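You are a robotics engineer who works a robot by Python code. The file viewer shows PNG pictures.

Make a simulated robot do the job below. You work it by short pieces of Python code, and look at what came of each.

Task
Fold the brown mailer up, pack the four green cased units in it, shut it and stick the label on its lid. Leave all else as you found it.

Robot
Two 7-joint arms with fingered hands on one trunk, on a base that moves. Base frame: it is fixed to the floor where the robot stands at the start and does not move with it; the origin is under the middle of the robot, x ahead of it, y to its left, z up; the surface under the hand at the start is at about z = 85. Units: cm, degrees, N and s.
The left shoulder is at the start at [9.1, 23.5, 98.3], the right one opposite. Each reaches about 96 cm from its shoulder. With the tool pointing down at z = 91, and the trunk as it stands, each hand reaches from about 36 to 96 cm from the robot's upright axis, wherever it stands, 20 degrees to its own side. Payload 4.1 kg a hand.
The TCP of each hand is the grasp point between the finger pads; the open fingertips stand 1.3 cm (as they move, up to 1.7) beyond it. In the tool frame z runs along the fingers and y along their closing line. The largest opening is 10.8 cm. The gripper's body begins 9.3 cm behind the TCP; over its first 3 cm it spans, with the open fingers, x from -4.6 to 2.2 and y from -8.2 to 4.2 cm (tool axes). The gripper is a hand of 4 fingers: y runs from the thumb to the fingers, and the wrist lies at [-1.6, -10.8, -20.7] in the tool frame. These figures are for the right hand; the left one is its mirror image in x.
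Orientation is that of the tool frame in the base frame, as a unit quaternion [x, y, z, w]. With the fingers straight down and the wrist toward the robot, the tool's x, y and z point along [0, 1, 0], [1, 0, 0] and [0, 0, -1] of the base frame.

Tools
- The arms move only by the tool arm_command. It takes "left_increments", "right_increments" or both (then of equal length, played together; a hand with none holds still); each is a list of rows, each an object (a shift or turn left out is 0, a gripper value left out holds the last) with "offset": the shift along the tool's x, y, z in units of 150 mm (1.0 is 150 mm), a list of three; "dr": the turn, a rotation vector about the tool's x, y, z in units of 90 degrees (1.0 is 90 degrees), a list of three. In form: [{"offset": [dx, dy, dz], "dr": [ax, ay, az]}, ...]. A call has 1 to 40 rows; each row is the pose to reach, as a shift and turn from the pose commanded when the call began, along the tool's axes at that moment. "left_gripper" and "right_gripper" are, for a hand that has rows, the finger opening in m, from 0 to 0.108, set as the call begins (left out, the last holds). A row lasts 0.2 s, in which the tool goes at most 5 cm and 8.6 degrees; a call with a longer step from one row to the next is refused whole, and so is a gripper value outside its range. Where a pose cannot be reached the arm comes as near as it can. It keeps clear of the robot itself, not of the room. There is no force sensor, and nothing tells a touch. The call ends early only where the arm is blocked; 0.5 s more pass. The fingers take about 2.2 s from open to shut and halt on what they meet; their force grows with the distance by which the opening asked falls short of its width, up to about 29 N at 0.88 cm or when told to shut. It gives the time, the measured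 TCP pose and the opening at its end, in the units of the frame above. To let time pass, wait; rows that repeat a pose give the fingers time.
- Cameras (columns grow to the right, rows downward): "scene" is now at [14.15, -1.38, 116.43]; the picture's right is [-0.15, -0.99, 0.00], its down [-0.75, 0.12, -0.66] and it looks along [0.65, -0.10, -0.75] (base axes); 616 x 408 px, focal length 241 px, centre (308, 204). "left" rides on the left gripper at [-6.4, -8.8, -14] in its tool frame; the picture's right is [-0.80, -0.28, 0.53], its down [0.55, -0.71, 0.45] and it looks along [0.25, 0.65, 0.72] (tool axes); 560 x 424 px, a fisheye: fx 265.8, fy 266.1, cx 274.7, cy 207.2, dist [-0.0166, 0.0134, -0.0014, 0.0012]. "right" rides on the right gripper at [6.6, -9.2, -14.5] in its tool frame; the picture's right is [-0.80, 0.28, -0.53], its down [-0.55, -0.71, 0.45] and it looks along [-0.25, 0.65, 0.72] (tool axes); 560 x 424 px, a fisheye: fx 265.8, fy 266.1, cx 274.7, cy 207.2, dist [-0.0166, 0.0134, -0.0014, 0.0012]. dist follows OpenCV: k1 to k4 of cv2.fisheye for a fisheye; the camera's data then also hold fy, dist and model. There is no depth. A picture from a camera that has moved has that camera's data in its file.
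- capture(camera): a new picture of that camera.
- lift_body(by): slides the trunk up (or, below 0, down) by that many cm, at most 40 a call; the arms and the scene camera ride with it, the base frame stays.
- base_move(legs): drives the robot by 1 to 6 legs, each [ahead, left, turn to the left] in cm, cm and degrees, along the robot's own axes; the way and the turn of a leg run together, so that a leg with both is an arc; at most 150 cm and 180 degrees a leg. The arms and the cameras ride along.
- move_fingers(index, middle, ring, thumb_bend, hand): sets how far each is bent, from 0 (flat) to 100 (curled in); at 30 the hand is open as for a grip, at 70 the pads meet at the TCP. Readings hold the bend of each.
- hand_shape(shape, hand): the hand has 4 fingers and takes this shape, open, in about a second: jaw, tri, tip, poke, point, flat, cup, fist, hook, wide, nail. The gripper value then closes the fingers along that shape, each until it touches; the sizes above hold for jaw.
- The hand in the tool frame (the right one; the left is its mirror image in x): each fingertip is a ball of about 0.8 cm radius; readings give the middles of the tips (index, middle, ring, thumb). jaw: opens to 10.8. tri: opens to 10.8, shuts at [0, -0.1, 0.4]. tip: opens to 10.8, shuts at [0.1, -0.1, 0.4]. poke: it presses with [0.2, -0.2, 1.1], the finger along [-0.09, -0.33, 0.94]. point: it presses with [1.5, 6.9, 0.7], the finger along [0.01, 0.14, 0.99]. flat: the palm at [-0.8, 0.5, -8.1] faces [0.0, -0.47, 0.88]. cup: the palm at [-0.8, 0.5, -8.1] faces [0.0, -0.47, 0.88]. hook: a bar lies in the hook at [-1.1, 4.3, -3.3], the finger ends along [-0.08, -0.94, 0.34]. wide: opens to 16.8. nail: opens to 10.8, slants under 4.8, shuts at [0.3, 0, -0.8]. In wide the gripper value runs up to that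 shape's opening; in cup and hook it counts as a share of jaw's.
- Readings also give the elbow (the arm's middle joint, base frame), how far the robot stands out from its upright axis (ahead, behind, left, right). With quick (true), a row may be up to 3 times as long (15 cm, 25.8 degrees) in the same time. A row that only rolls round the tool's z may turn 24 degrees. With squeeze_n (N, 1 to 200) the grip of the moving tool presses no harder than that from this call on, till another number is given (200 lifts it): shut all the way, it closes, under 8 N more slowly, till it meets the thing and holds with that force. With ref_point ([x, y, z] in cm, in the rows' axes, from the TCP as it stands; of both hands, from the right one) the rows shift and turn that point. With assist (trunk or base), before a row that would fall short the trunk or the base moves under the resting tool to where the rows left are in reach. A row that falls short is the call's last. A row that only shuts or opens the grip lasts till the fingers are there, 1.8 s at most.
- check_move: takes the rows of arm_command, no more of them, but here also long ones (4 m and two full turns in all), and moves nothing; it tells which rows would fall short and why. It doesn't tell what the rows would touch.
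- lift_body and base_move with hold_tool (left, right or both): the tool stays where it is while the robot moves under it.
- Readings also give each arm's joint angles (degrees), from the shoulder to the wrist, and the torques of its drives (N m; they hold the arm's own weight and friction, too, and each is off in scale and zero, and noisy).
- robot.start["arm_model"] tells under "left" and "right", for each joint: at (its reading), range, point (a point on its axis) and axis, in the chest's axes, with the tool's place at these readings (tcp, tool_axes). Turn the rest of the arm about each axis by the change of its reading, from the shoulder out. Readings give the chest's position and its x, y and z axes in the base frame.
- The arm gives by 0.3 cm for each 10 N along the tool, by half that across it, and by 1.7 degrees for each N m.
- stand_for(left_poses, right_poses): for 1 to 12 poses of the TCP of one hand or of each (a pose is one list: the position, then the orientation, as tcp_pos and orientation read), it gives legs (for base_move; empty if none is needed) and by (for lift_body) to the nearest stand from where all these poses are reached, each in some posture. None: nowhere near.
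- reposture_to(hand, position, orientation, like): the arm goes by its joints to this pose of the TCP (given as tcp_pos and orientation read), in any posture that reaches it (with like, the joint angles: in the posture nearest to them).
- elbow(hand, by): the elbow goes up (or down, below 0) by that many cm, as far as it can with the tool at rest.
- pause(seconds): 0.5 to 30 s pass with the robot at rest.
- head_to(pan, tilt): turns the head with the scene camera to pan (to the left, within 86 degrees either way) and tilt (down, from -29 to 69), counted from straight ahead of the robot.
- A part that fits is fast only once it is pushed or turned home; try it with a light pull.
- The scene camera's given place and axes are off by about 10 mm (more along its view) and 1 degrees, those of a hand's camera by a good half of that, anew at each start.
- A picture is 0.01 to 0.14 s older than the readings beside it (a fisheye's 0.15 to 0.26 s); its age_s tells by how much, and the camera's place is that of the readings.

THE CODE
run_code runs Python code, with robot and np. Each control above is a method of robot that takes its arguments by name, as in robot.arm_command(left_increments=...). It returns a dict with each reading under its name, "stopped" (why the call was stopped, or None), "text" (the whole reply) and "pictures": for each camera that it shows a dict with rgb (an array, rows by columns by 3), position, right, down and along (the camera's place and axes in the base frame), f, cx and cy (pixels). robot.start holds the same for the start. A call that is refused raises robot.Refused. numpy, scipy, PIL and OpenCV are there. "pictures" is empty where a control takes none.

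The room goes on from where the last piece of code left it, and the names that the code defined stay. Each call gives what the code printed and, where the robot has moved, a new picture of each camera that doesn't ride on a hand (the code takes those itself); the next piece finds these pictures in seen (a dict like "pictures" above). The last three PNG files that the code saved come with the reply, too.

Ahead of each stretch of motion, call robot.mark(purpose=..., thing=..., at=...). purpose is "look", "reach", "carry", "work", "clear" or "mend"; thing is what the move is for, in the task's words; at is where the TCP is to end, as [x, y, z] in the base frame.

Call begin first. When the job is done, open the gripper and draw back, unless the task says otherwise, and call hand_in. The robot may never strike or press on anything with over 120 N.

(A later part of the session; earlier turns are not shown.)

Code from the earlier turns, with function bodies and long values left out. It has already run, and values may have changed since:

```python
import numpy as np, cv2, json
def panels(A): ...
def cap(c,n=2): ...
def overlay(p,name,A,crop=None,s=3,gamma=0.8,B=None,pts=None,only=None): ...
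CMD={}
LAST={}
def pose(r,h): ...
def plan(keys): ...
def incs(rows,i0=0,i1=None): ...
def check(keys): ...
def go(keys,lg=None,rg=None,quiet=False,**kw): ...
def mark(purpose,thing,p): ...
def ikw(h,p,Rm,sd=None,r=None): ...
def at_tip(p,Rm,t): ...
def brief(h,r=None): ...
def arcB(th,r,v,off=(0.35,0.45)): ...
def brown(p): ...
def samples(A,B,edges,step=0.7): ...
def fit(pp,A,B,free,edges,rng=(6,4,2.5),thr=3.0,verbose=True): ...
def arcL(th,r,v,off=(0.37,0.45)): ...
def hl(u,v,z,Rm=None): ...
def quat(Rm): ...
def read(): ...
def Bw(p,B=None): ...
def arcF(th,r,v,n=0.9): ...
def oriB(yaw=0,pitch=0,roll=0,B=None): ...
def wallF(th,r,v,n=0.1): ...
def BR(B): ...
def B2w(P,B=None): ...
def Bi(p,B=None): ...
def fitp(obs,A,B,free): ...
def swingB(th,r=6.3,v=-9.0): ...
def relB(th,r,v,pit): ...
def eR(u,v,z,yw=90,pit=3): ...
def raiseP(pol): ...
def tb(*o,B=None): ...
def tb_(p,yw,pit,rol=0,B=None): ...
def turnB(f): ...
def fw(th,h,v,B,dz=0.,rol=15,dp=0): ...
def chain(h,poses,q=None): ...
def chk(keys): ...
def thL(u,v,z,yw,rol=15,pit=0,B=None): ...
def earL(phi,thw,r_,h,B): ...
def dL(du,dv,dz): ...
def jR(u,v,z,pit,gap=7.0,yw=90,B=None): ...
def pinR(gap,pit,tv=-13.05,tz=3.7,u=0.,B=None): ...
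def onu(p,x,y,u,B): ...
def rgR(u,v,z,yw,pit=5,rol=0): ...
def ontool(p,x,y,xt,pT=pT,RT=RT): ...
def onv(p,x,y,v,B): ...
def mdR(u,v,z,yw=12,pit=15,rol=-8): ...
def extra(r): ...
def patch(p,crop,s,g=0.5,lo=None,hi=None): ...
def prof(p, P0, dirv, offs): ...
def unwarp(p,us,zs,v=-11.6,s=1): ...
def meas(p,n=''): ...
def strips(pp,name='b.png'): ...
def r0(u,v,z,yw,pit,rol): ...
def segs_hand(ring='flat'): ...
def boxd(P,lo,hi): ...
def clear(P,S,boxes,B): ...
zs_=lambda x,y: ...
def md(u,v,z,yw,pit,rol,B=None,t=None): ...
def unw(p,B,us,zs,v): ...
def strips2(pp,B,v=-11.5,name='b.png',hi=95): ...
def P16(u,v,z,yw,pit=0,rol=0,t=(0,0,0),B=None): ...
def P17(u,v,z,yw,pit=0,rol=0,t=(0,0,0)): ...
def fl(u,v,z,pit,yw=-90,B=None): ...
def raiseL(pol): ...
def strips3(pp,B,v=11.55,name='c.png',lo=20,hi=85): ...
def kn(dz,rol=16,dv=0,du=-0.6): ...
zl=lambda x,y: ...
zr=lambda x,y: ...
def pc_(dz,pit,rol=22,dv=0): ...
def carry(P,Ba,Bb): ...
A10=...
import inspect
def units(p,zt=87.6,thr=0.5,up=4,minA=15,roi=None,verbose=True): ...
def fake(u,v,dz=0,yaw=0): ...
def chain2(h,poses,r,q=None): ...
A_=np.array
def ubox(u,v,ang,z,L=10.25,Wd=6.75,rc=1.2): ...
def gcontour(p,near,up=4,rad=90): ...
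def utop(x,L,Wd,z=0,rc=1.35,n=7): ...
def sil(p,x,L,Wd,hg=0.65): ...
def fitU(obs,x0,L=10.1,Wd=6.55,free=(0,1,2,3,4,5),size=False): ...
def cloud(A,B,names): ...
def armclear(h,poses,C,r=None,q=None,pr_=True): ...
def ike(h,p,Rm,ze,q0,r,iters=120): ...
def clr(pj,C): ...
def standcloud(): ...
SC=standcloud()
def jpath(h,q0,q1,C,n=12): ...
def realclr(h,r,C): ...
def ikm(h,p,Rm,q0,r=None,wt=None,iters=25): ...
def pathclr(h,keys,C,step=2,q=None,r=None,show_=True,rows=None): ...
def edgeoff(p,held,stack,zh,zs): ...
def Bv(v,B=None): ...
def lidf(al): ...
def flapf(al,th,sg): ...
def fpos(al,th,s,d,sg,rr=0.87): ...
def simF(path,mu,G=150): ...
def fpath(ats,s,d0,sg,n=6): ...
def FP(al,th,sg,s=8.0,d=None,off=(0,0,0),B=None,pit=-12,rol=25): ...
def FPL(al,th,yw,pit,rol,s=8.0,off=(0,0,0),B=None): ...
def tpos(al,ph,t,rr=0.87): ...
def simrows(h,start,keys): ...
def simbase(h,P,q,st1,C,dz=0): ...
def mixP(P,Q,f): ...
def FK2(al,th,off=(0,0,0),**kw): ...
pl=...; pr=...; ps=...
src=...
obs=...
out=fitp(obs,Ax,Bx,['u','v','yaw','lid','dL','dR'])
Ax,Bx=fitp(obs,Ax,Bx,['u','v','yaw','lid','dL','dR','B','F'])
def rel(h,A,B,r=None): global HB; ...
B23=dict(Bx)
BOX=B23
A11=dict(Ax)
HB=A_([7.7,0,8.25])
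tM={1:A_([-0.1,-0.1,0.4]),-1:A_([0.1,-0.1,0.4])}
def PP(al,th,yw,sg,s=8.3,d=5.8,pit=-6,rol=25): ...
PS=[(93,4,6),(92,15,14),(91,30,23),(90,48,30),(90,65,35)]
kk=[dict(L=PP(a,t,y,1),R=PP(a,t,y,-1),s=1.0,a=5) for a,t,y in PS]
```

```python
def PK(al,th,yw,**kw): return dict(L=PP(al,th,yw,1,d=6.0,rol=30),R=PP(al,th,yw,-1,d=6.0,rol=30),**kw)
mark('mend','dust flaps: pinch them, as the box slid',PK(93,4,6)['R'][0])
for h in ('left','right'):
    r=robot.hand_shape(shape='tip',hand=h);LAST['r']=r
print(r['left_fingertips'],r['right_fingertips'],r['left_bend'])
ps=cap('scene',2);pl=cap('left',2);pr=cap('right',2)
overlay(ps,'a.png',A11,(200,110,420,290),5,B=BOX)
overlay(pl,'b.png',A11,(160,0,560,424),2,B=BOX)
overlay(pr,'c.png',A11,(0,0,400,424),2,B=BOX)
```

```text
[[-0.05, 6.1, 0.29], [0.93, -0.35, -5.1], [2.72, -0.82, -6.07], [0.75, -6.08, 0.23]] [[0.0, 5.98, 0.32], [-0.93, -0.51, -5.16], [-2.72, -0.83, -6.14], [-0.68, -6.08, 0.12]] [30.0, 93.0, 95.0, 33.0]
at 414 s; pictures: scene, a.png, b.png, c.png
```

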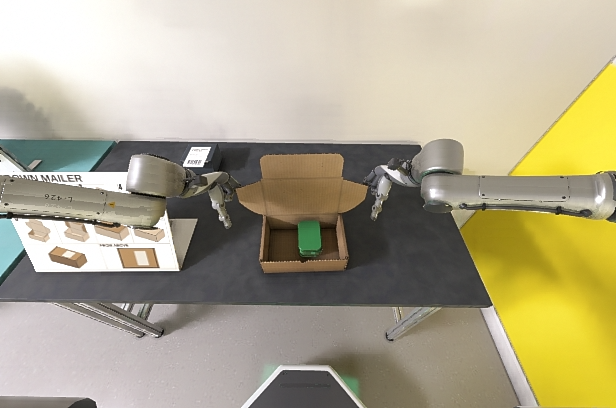

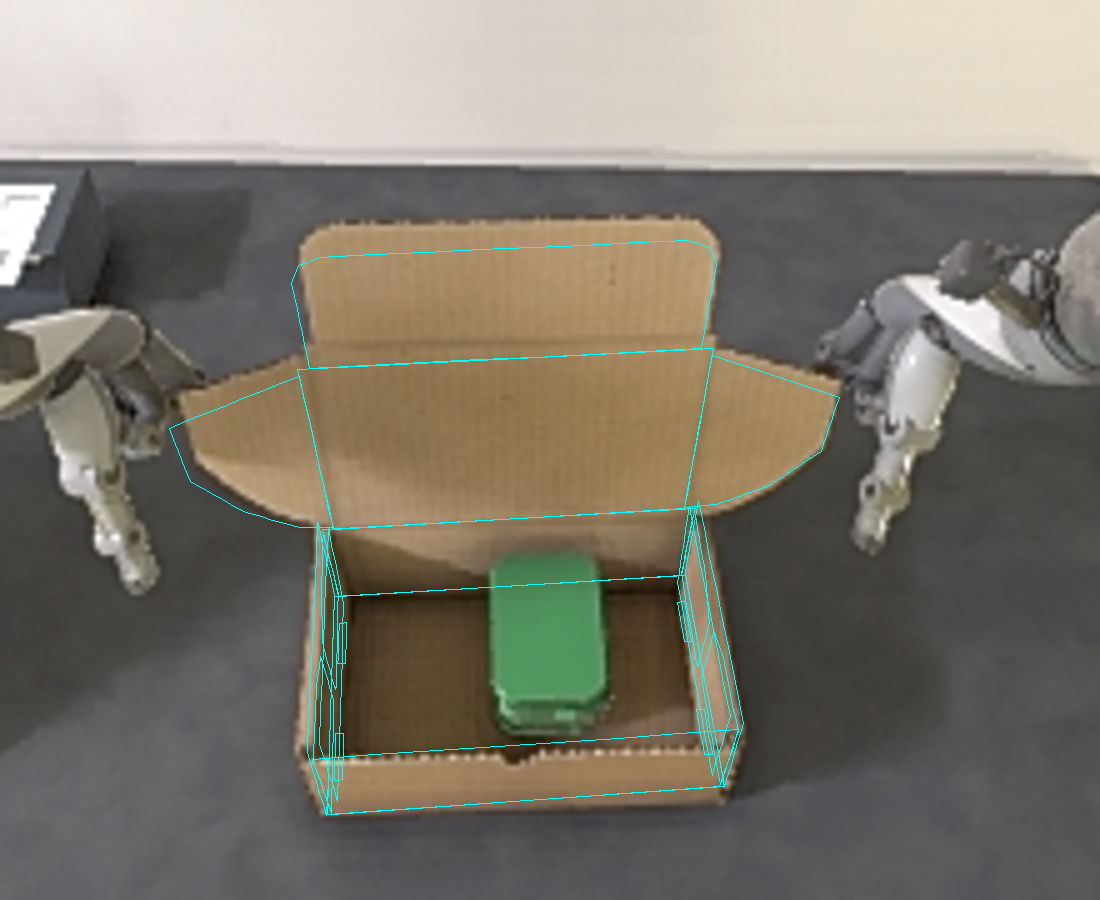

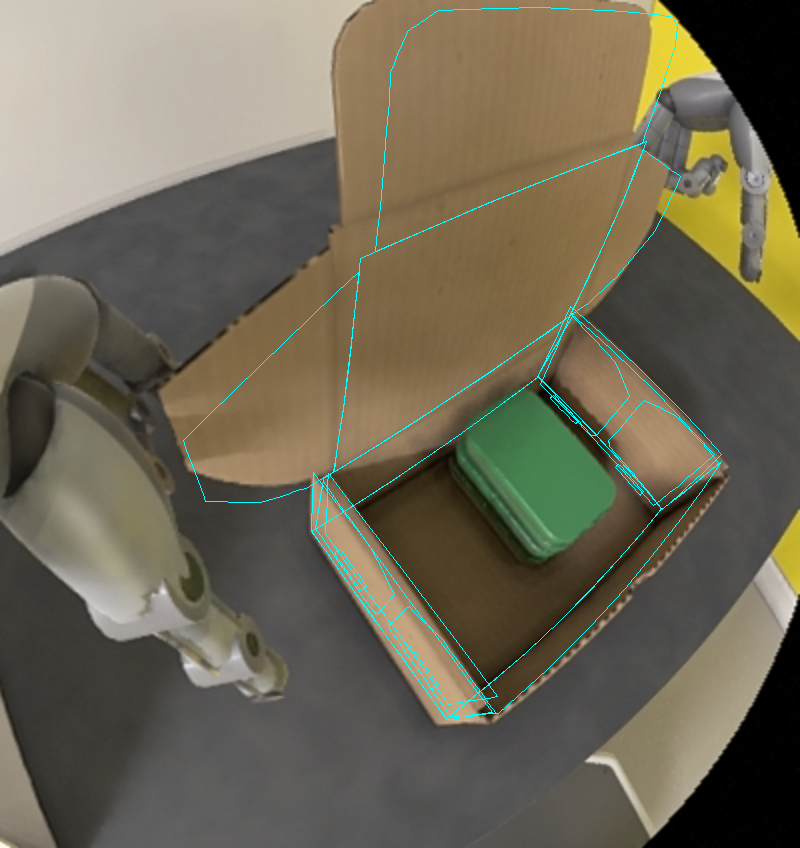

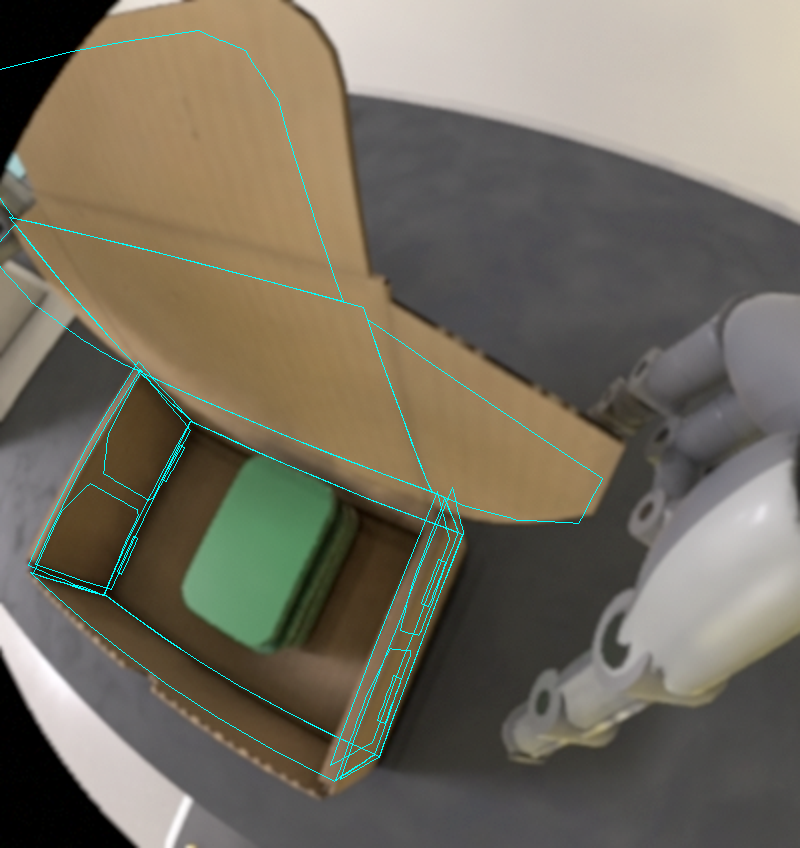

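```python
obs=[(pl,'dL',4,(239.5,193.5)),(pl,'dL',3,(254,234)),(pl,'lid',2,(326,115)),(pl,'F',2,(407,361)),(pl,'F',1,(523.5,234)),
     (pr,'dR',4,(312,222)),(pr,'dR',3,(297,257)),(pr,'lid',1,(192.5,140)),(pr,'F',1,(163,397)),(pr,'F',2,(13,283)),
     (ps,'dL',4,(235.5,189.5)),(ps,'dR',4,(367.8,186.5)),(ps,'F',3,(264,271.6)),(ps,'F',0,(345,269.5)),(ps,'lid',2,(260.3,179.3)),(ps,'lid',1,(342.5,177.3))]
Ax=dict(A11);Ax.update(lid=-5,dL=3,dR=3,B=88);Ax,Bx=fitp(obs,Ax,BOX,['u','v','yaw','lid','dL','dR','B','F'])
rel('left',Ax,Bx);rel('right',Ax,Bx)
overlay(ps,'a.png',Ax,(200,110,420,290),5,B=Bx)
overlay(pl,'b.png',Ax,(160,0,560,424),2,B=Bx)
overlay(pr,'c.png',Ax,(0,0,400,424),2,B=Bx)
```

```text
{'u': 2.56, 'v': -0.55, 'yaw': 3.22, 'lid': -11.25, 'dL': -0.76, 'dR': 1.75, 'B': 95.0, 'F': 87.22} res [-0.4  0.4  1.3 -0.5  0.2 -0.   0.3 -2.6 -0.2  1.5 -0.9  0.3 -2.  -1.2  3.   1.2 -1.3 -0.8  0.8  2.6 -0.2 -0.8 -0.4 -0.8  1.1  1.  -1.9 -0.2  0.2 -0.6  0.
 -0.8]
left alpha 96.2 tips (s,d,out): [[7.32, 5.74, 2.74], [11.86, 9.9, -3.06], [12.03, 11.98, -3.17], [7.05, 8.65, -9.11]]
right alpha 96.2 tips (s,d,out): [[6.55, 6.47, 3.61], [11.77, 9.94, -2.21], [11.94, 11.99, -2.4], [7.67, 7.82, -8.35]]
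at 414 s; pictures: a.png, b.png, c.png
```

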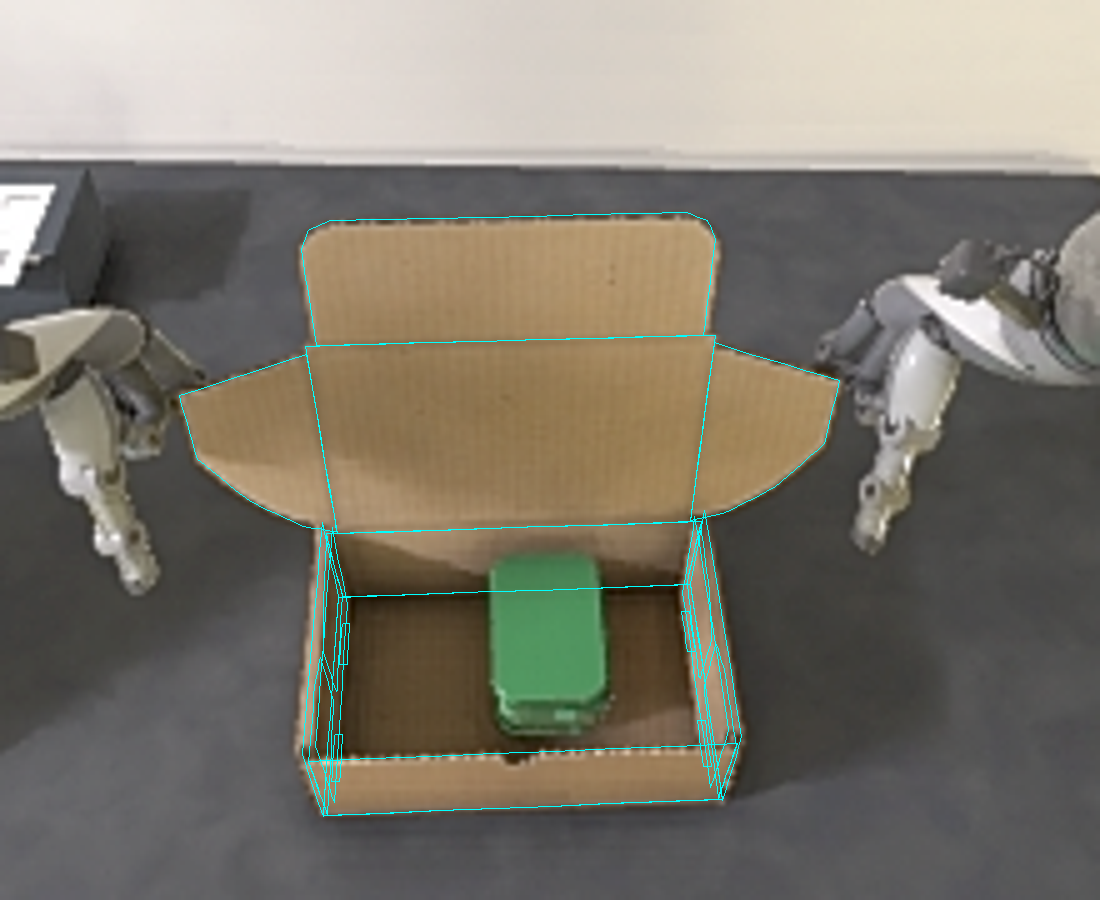

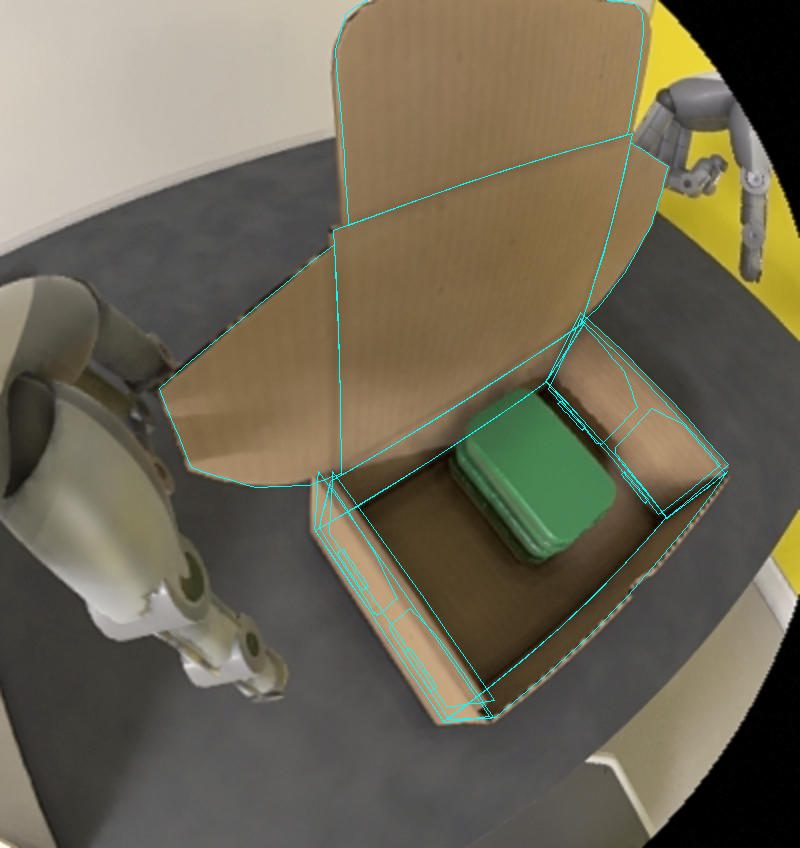

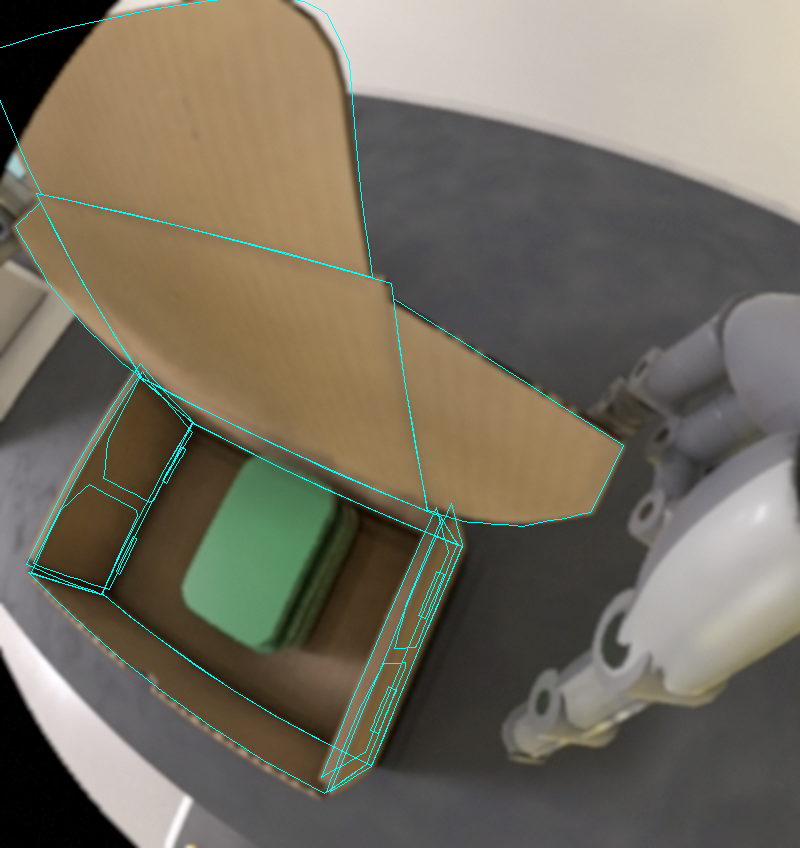

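```python
BOX=B24=dict(Bx);A12=dict(Ax);print(HB)
k=[PK(96,1,4,s=1.2,a=6),PK(96,1,4,n=4)]
c=chk(k);print(c)
if c=='OK':
    r=go(k,lg=0,rg=0,squeeze_n=10,quiet=True);brief('left');brief('right');print(r['left_finger_gap'],r['right_finger_gap'],r['left_bend'],r['right_bend'],r['time_s'])
    ps=cap('scene',2);pl=cap('left',2);pr=cap('right',2)
    overlay(ps,'a.png',A12,(200,110,420,290),5,B=BOX)
    overlay(pl,'b.png',A12,(160,0,560,424),2,B=BOX)
    overlay(pr,'c.png',A12,(0,0,400,424),2,B=BOX)
```

```text
[7.03 0.   8.22]
OK
left err [-0.02 -0.26  0.19] ang 0.24 idx [ 11.86  17.03 101.91] th [  6.35  16.67 102.46] ft [0.0, 2.44, 0.4] [0.3, -3.1, 0.27] tq [16.9, 10.23, 9.58, 2.44, -1.11, 0.18, 0.03]
right err [-0.02 -0.21 -0.13] ang 0.12 idx [ 14.38 -17.46 101.46] th [  7.95 -17.69 102.07] ft [-0.04, 3.02, 0.46] [-0.34, -3.43, 0.35] tq [17.93, 9.65, 10.28, 1.37, -1.13, 0.55, -0.09]
3.96 5.06 [57.0, 93.0, 95.0, 53.0] [53.0, 93.0, 95.0, 50.0] 419.2
at 421 s; pictures: scene, a.png, b.png, c.png
```

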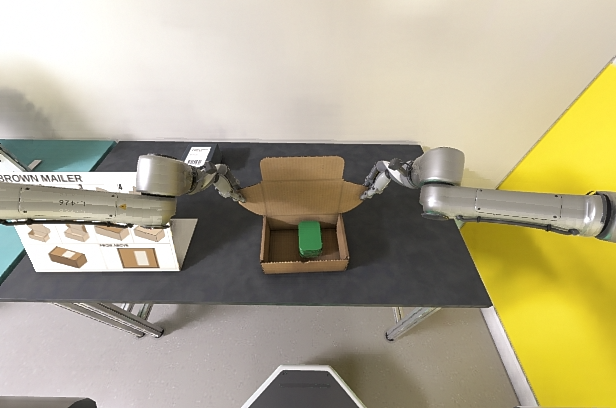

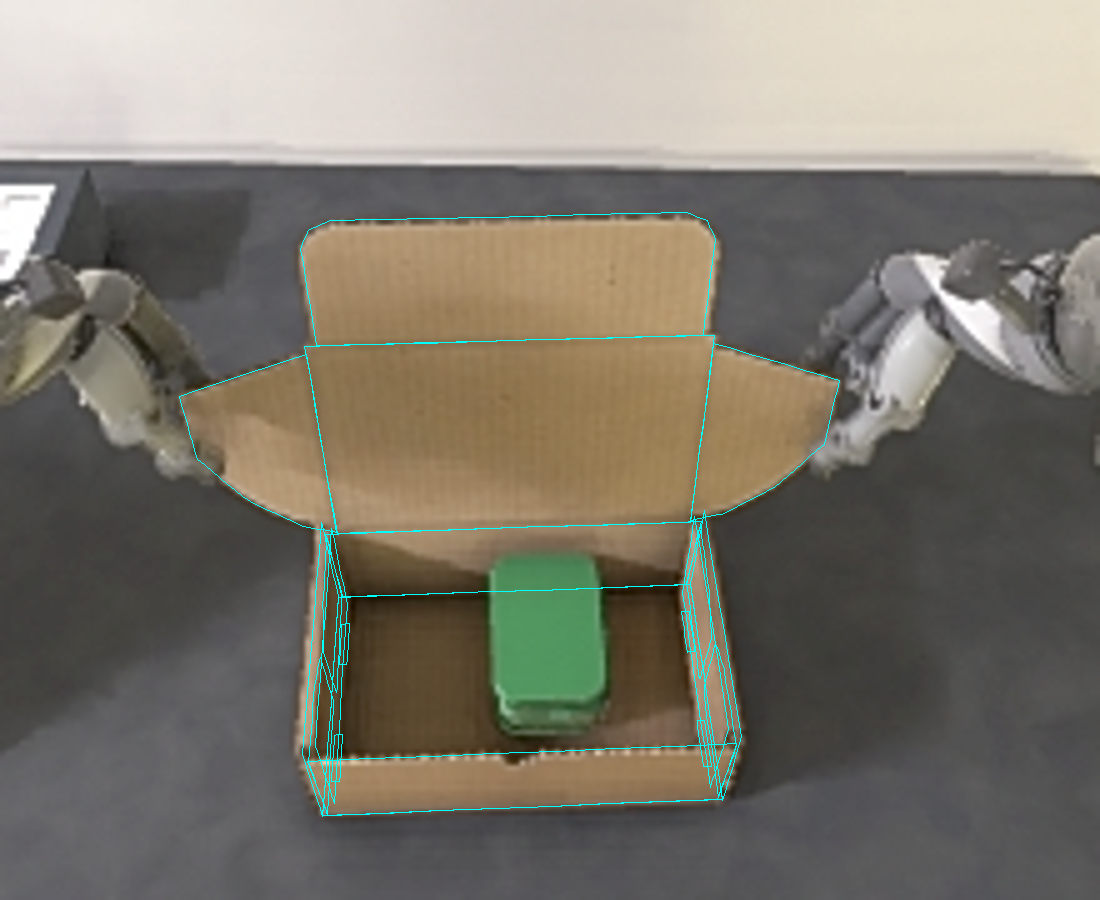

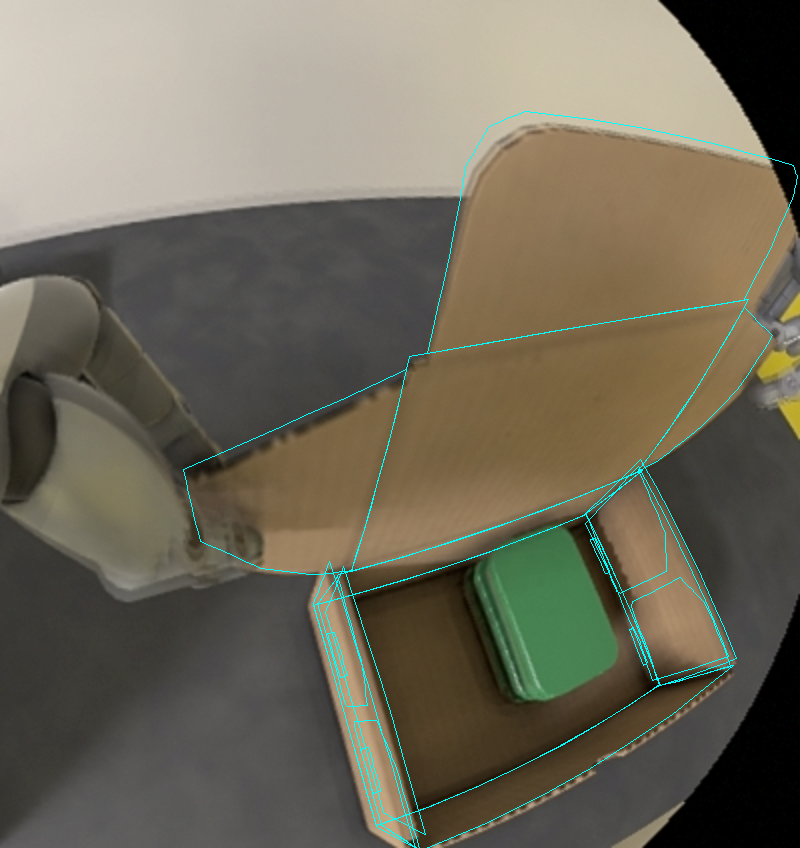

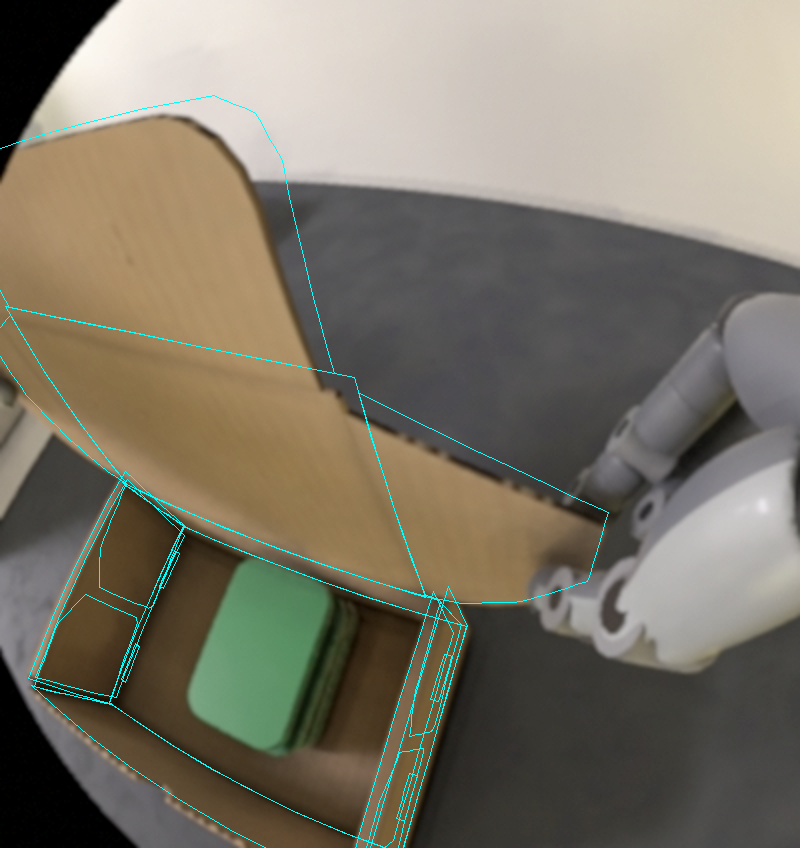

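```python
rc=robot.capture(camera='scene');print([k for k in rc.keys()])
if 'left_fingertips' in rc:
    LAST['r']=rc;print(rc['left_finger_gap'],rc['right_finger_gap'],rc['left_bend'],rc['right_bend'],rc['left_fingertips'],rc['right_fingertips'],rc['time_s']);brief('left');brief('right')
ps=cap('scene',2);pl=cap('left',2);pr=cap('right',2)
overlay(ps,'a.png',A12,(200,110,420,290),5,B=BOX)
overlay(pl,'b.png',A12,(160,0,560,424),2,B=BOX)
overlay(pr,'c.png',A12,(0,0,400,424),2,B=BOX)
```

```text
['stopped', 'text', 'taken', 'pictures']
at 421 s; pictures: a.png, b.png, c.png
```

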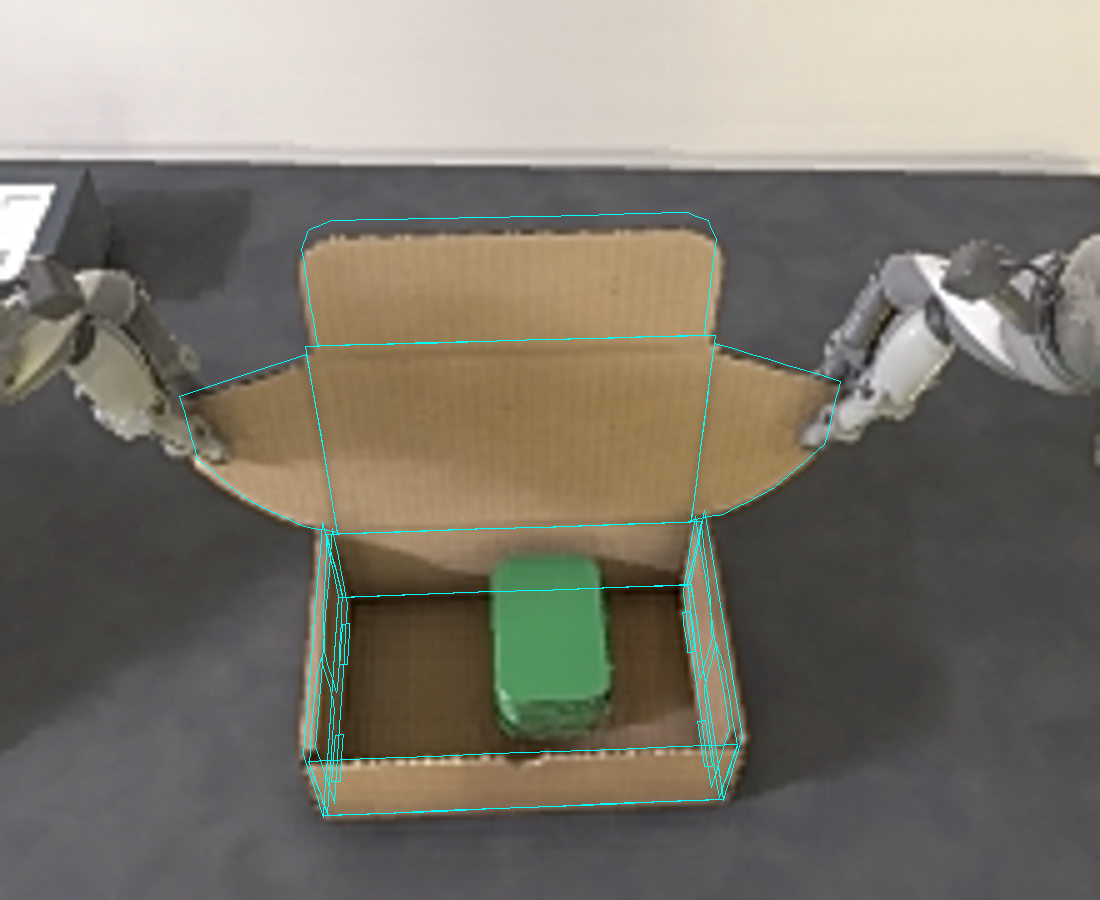

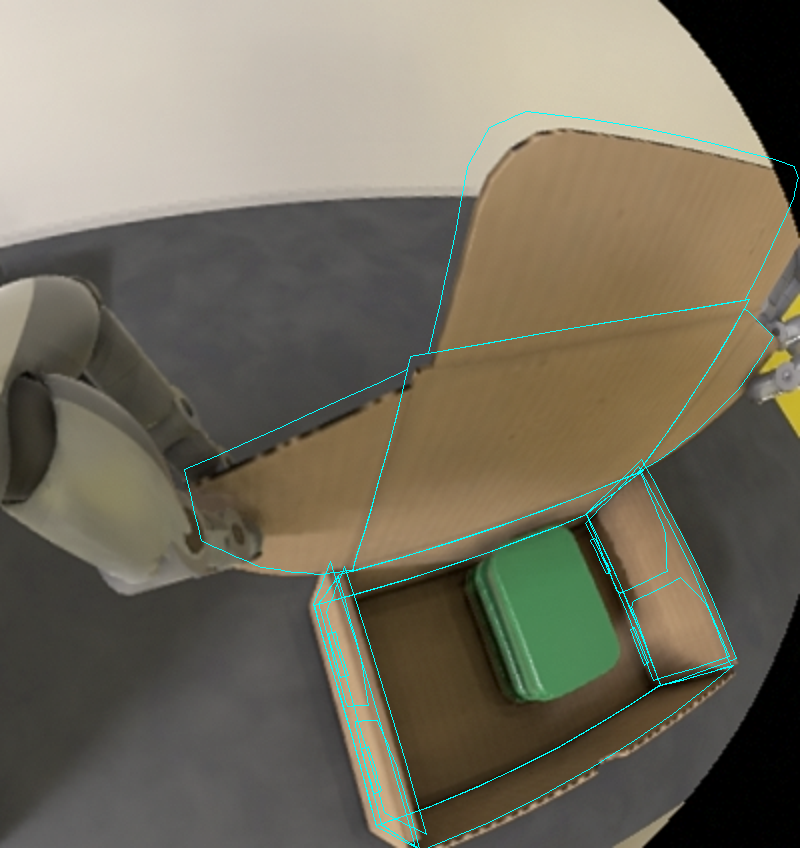

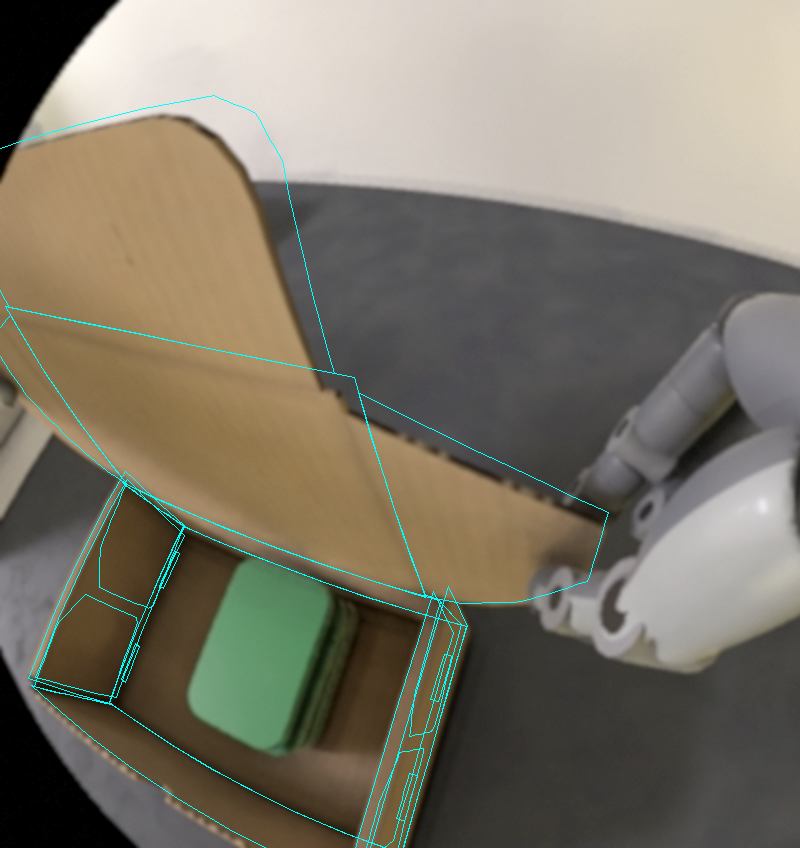

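```python
k=[PK(94,6,14,s=0.8,a=5),PK(93,16,23,s=0.8,a=5),PK(92,32,30,s=0.8,a=5)]
c=chk(k);print(c)
if c=='OK':
    mark('work','fold the dust flaps in',PK(90,65,35)['R'][0])
    r=go(k,quiet=True);brief('left');brief('right');print(r['left_finger_gap'],r['right_finger_gap'],r['left_bend'],r['right_bend'],r['time_s'])
    ps=cap('scene',2);pl=cap('left',2);pr=cap('right',2)
    Ax=dict(A12);Ax.update(lid=180-92-A12['B'],dL=32,dR=32)
    overlay(ps,'a.png',Ax,(200,110,420,290),5,B=BOX)
    overlay(pl,'b.png',Ax,(160,0,560,424),2,B=BOX)
    overlay(pr,'c.png',Ax,(0,0,400,424),2,B=BOX)
```

```text
OK
left err [-0.13  0.05  0.19] ang 0.24 idx [  6.03  15.71 102.5 ] th [  4.7   15.38 102.5 ] ft [-0.44, 0.12, 0.41] [0.02, -1.16, 0.3] tq [18.11, 4.54, 9.13, 6.63, -2.22, 1.67, 0.04]
right err [ 0.05 -0.33 -0.19] ang 0.27 idx [  8.33 -16.34 102.14] th [  6.82 -16.43 102.16] ft [0.77, 0.31, 0.56] [0.05, -0.99, 0.28] tq [18.41, 4.23, 9.6, 6.0, -1.56, 1.94, -0.01]
0.0 0.02 [70.0, 100.0, 100.0, 67.0] [70.0, 100.0, 100.0, 67.0] 423.1
at 423 s; pictures: scene, a.png, b.png, c.png
```

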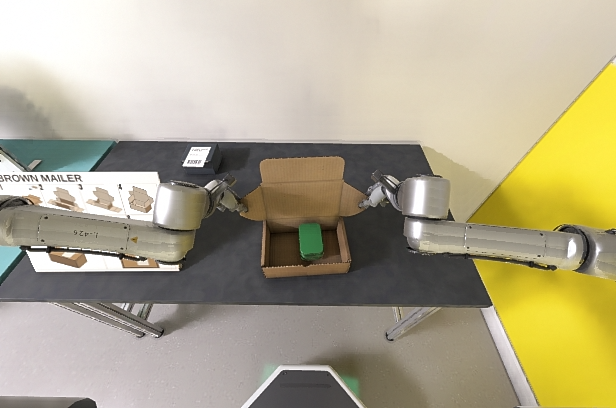

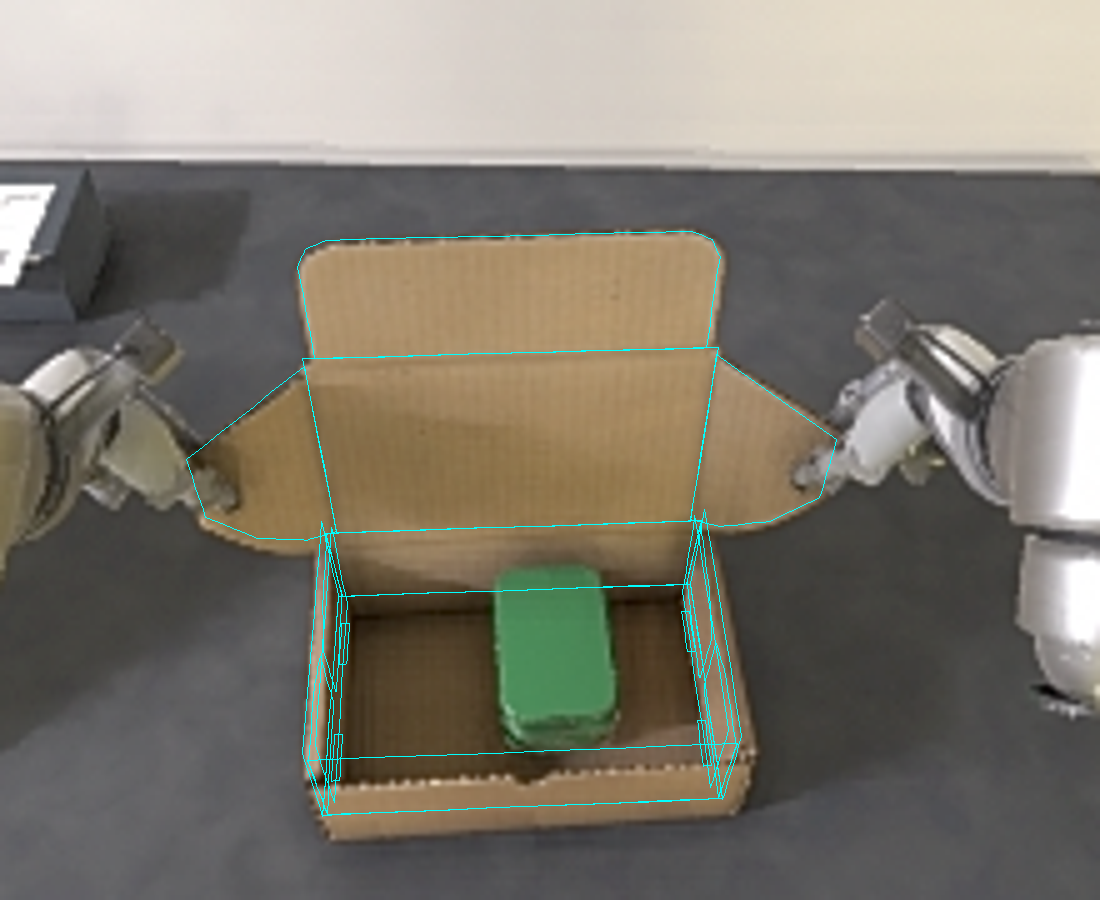

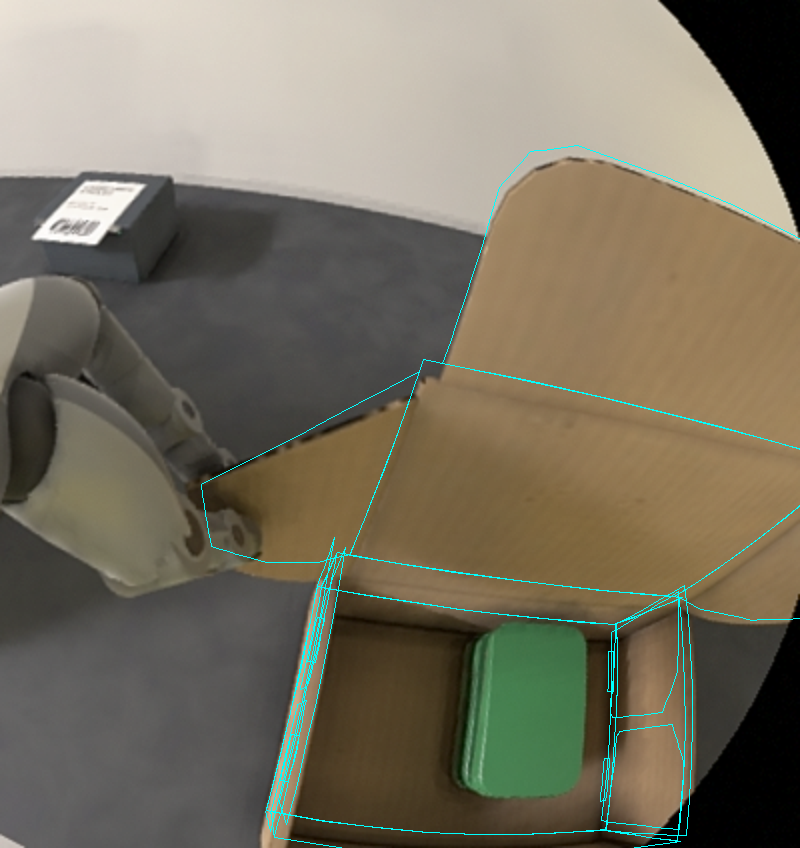

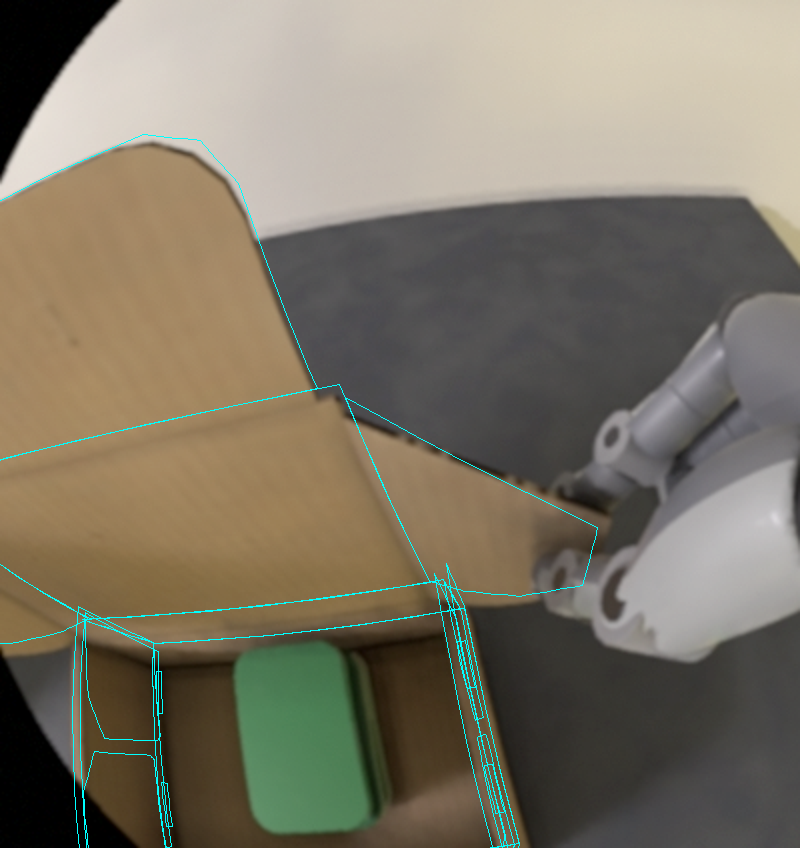

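```python
obs=[(pl,'lid',2,(370,190)),(pl,'base',2,(326,309)),(pl,'base',1,(467.5,324)),(pl,'lid',0,(497,310)),
     (pr,'lid',1,(167,198)),(pr,'base',2,(78,334)),(pr,'dL',3,(-8,322)),
     (ps,'F',3,(265.5,277.5)),(ps,'F',0,(347.5,272.8)),(ps,'lid',2,(260,182.5)),(ps,'lid',1,(343.5,180)),(ps,'F',2,(262,266.7)),(ps,'F',1,(350.3,262.2)),(ps,'dL',3,(240,214))]
obs=[o for o in obs if o[3][0]>0 and o[1]!='base']
Ax=dict(A12);Ax.update(lid=-7,dL=27,dR=27);Bx=dict(BOX);Bx['u']-=1.2
Ax,Bx=fitp(obs,Ax,Bx,['u','v','yaw','lid','B'])
Ax,Bx=fit([ps,pl,pr],Ax,Bx,['u','v','yaw','lid','dL','dR','B'],{'F':[3],'tuck':[0,6],'dR':[1,2,4],'dL':[1,2,4]},rng=(4,2.5,2))
rel('left',Ax,Bx);rel('right',Ax,Bx);print(HB)
overlay(ps,'a.png',Ax,(200,110,420,290),5,B=Bx)
overlay(pl,'b.png',Ax,(160,0,560,424),2,B=Bx)
overlay(pr,'c.png',Ax,(0,0,400,424),2,B=Bx)
```

```text
{'u': 1.19, 'v': -0.74, 'yaw': 4.44, 'lid': -14.56, 'B': 97.76} res [-0.3 -0.2  0.5 -0.4  1.9 -0.1  0.1  0.2 -2.9 -0.  -0.3  1.3 -0.5  0.2 -0.3  0.5 -1.7 -0.2 -1.   1.7]
{'u': 1.26, 'v': -0.73, 'yaw': 4.3, 'lid': -8.6, 'dL': 26.28, 'dR': 27.54, 'B': 93.97} n [92, 36, 24] med 0.23
left alpha 94.6 tips (s,d,out): [[8.6, 5.32, 0.52], [13.58, 9.97, 0.04], [13.35, 11.97, -0.23], [8.49, 5.71, -0.79]]
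right alpha 94.6 tips (s,d,out): [[8.23, 5.41, 0.6], [13.2, 10.55, -0.03], [12.92, 12.45, -0.4], [8.12, 6.08, -0.75]]
[7.18 0.   8.23]
at 423 s; pictures: a.png, b.png, c.png
```

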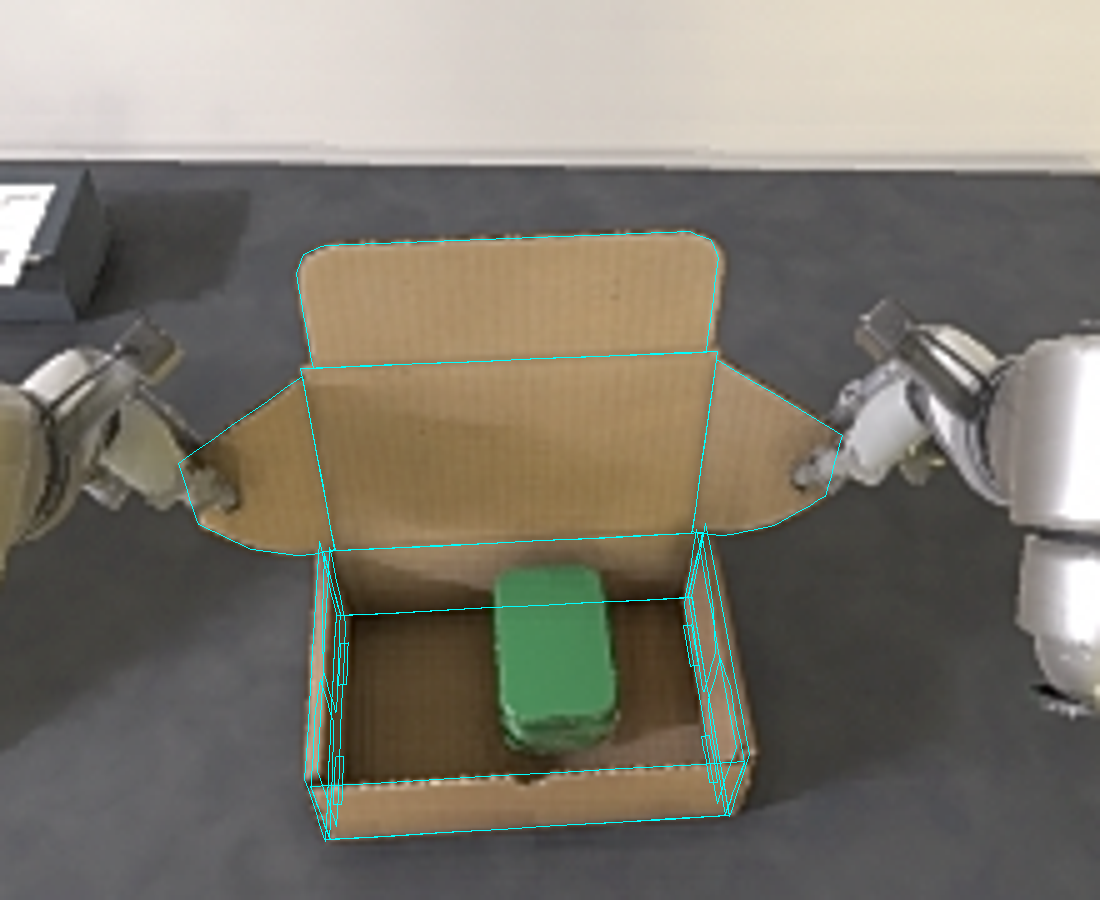

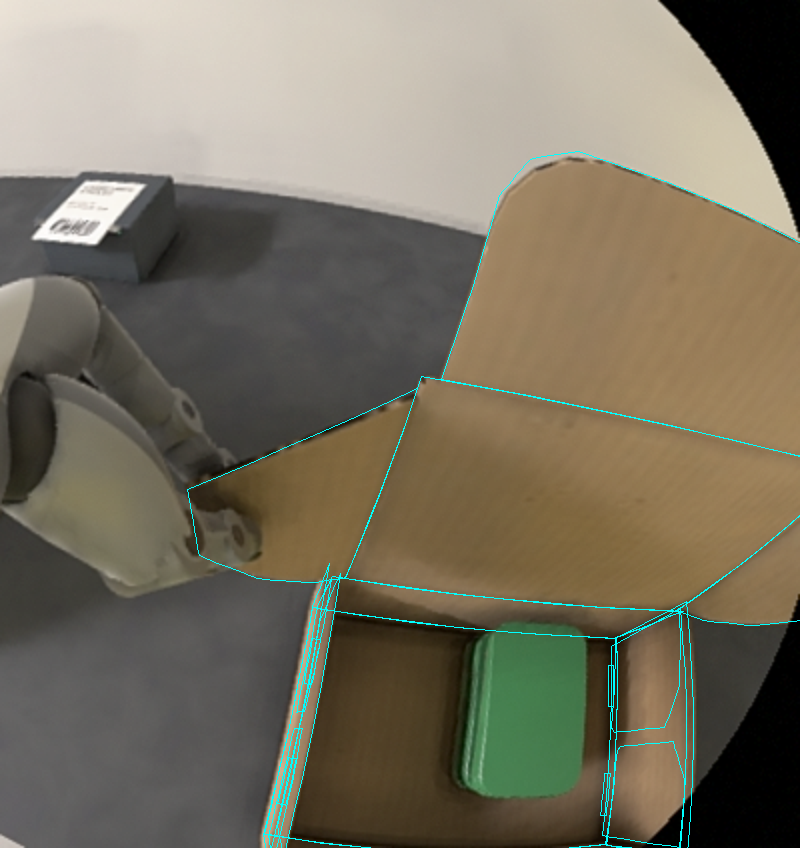

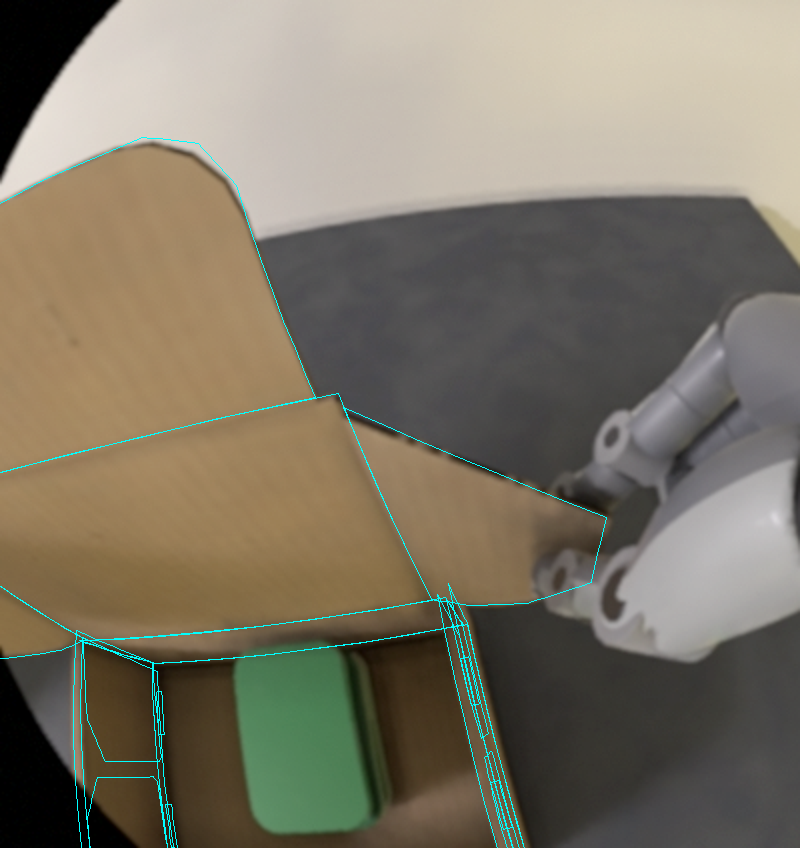

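```python
BOX=B25=dict(Bx);A13=dict(Ax)
def PK(al,th,yw,**kw): return dict(L=PP(al,th,yw,1,s=8.35,d=5.5,rol=30),R=PP(al,th,yw,-1,s=8.35,d=5.55,rol=30),**kw)
print(PK(94.6,27,30)['L'][0],CMD['left'][0],PK(94.6,27,30)['R'][0],CMD['right'][0])
k=[PK(94.6,40,37,s=0.8,a=5),PK(94,53,42,s=0.8,a=5),PK(93,66,46,s=0.8,a=5)]
print(pathclr('left',k,SC,step=9))
c=chk(k);print(c)
if c=='OK':
    r=go(k,quiet=True);brief('left');brief('right');print(r['left_finger_gap'],r['right_finger_gap'],r['left_bend'],r['right_bend'],r['time_s'])
    ps=cap('scene',2);pl=cap('left',2);pr=cap('right',2)
    Ax=dict(A13);Ax.update(lid=180-93-A13['B'],dL=64,dR=64)
    Ax,Bx=fit([ps,pl,pr],Ax,BOX,['u','v','yaw','lid','dL','dR','B'],{'F':[3],'tuck':[0,6],'dR':[4],'dL':[4]},rng=(4,2.5,2))
    rel('left',Ax,Bx);rel('right',Ax,Bx);print(HB)
    overlay(ps,'a.png',Ax,(200,110,420,290),5,B=Bx)
    overlay(pl,'b.png',Ax,(160,0,560,424),2,B=Bx)
    overlay(pr,'c.png',Ax,(0,0,400,424),2,B=Bx)
```

```text
[  5.36  15.87 102.59] [  5.74  16.09 102.46] [  7.77 -16.57 102.59] [  7.59 -16.72 102.46]
[  5.  16. 103.] [ 53.  64. -89. 134.  11. -74. 149.] e0.0 elb [-17.  52. 129.] fore,elb,wr,cam,hand [19.8 19.2 17.4 24.5 11.2]
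[  3.  13. 103.] [ 52.  53. -89. 138.  13. -97. 162.] e0.0 elb [-14.  47. 124.] fore,elb,wr,cam,hand [20.  16.9 23.5 29.1 14. ]
(array([19.8, 16.9, 17.4, 24.5, 11.2]), array([ 52.07,  53.38, -88.63, 137.67,  12.93, -97.19, 161.62]))
OK
left err [-0.29 -0.05  0.18] ang 0.63 idx [  3.1   12.92 102.55] th [  1.83  11.78 102.76] ft [-0.32, 0.44, 0.48] [-0.11, -1.25, 0.32] tq [15.25, 4.78, 7.68, 5.39, -1.83, 0.93, 0.01]
right err [-0.06 -0.26  0.01] ang 0.40 idx [  5.38 -14.19 102.49] th [  3.97 -13.44 102.56] ft [0.46, 0.45, 0.43] [0.07, -1.1, 0.31] tq [16.33, 3.94, 7.77, 5.52, -1.15, 1.04, -0.25]
0.0 0.02 [69.0, 100.0, 100.0, 67.0] [69.0, 100.0, 100.0, 68.0] 425.0
{'u': 0.72, 'v': -1.21, 'yaw': 5.32, 'lid': 0.53, 'dL': 62.11, 'dR': 65.66, 'B': 87.88} n [73, 15, 22] med 0.21
left alpha 91.6 tips (s,d,out): [[8.64, 5.4, 0.33], [13.82, 9.84, 1.34], [13.62, 11.82, 1.75], [8.8, 6.14, -1.21]]
right alpha 91.6 tips (s,d,out): [[8.57, 5.38, 0.12], [13.72, 9.93, 1.41], [13.49, 11.85, 1.78], [8.6, 6.24, -1.23]]
[8.05 0.   8.24]
at 425 s; pictures: scene, a.png, b.png, c.png
```

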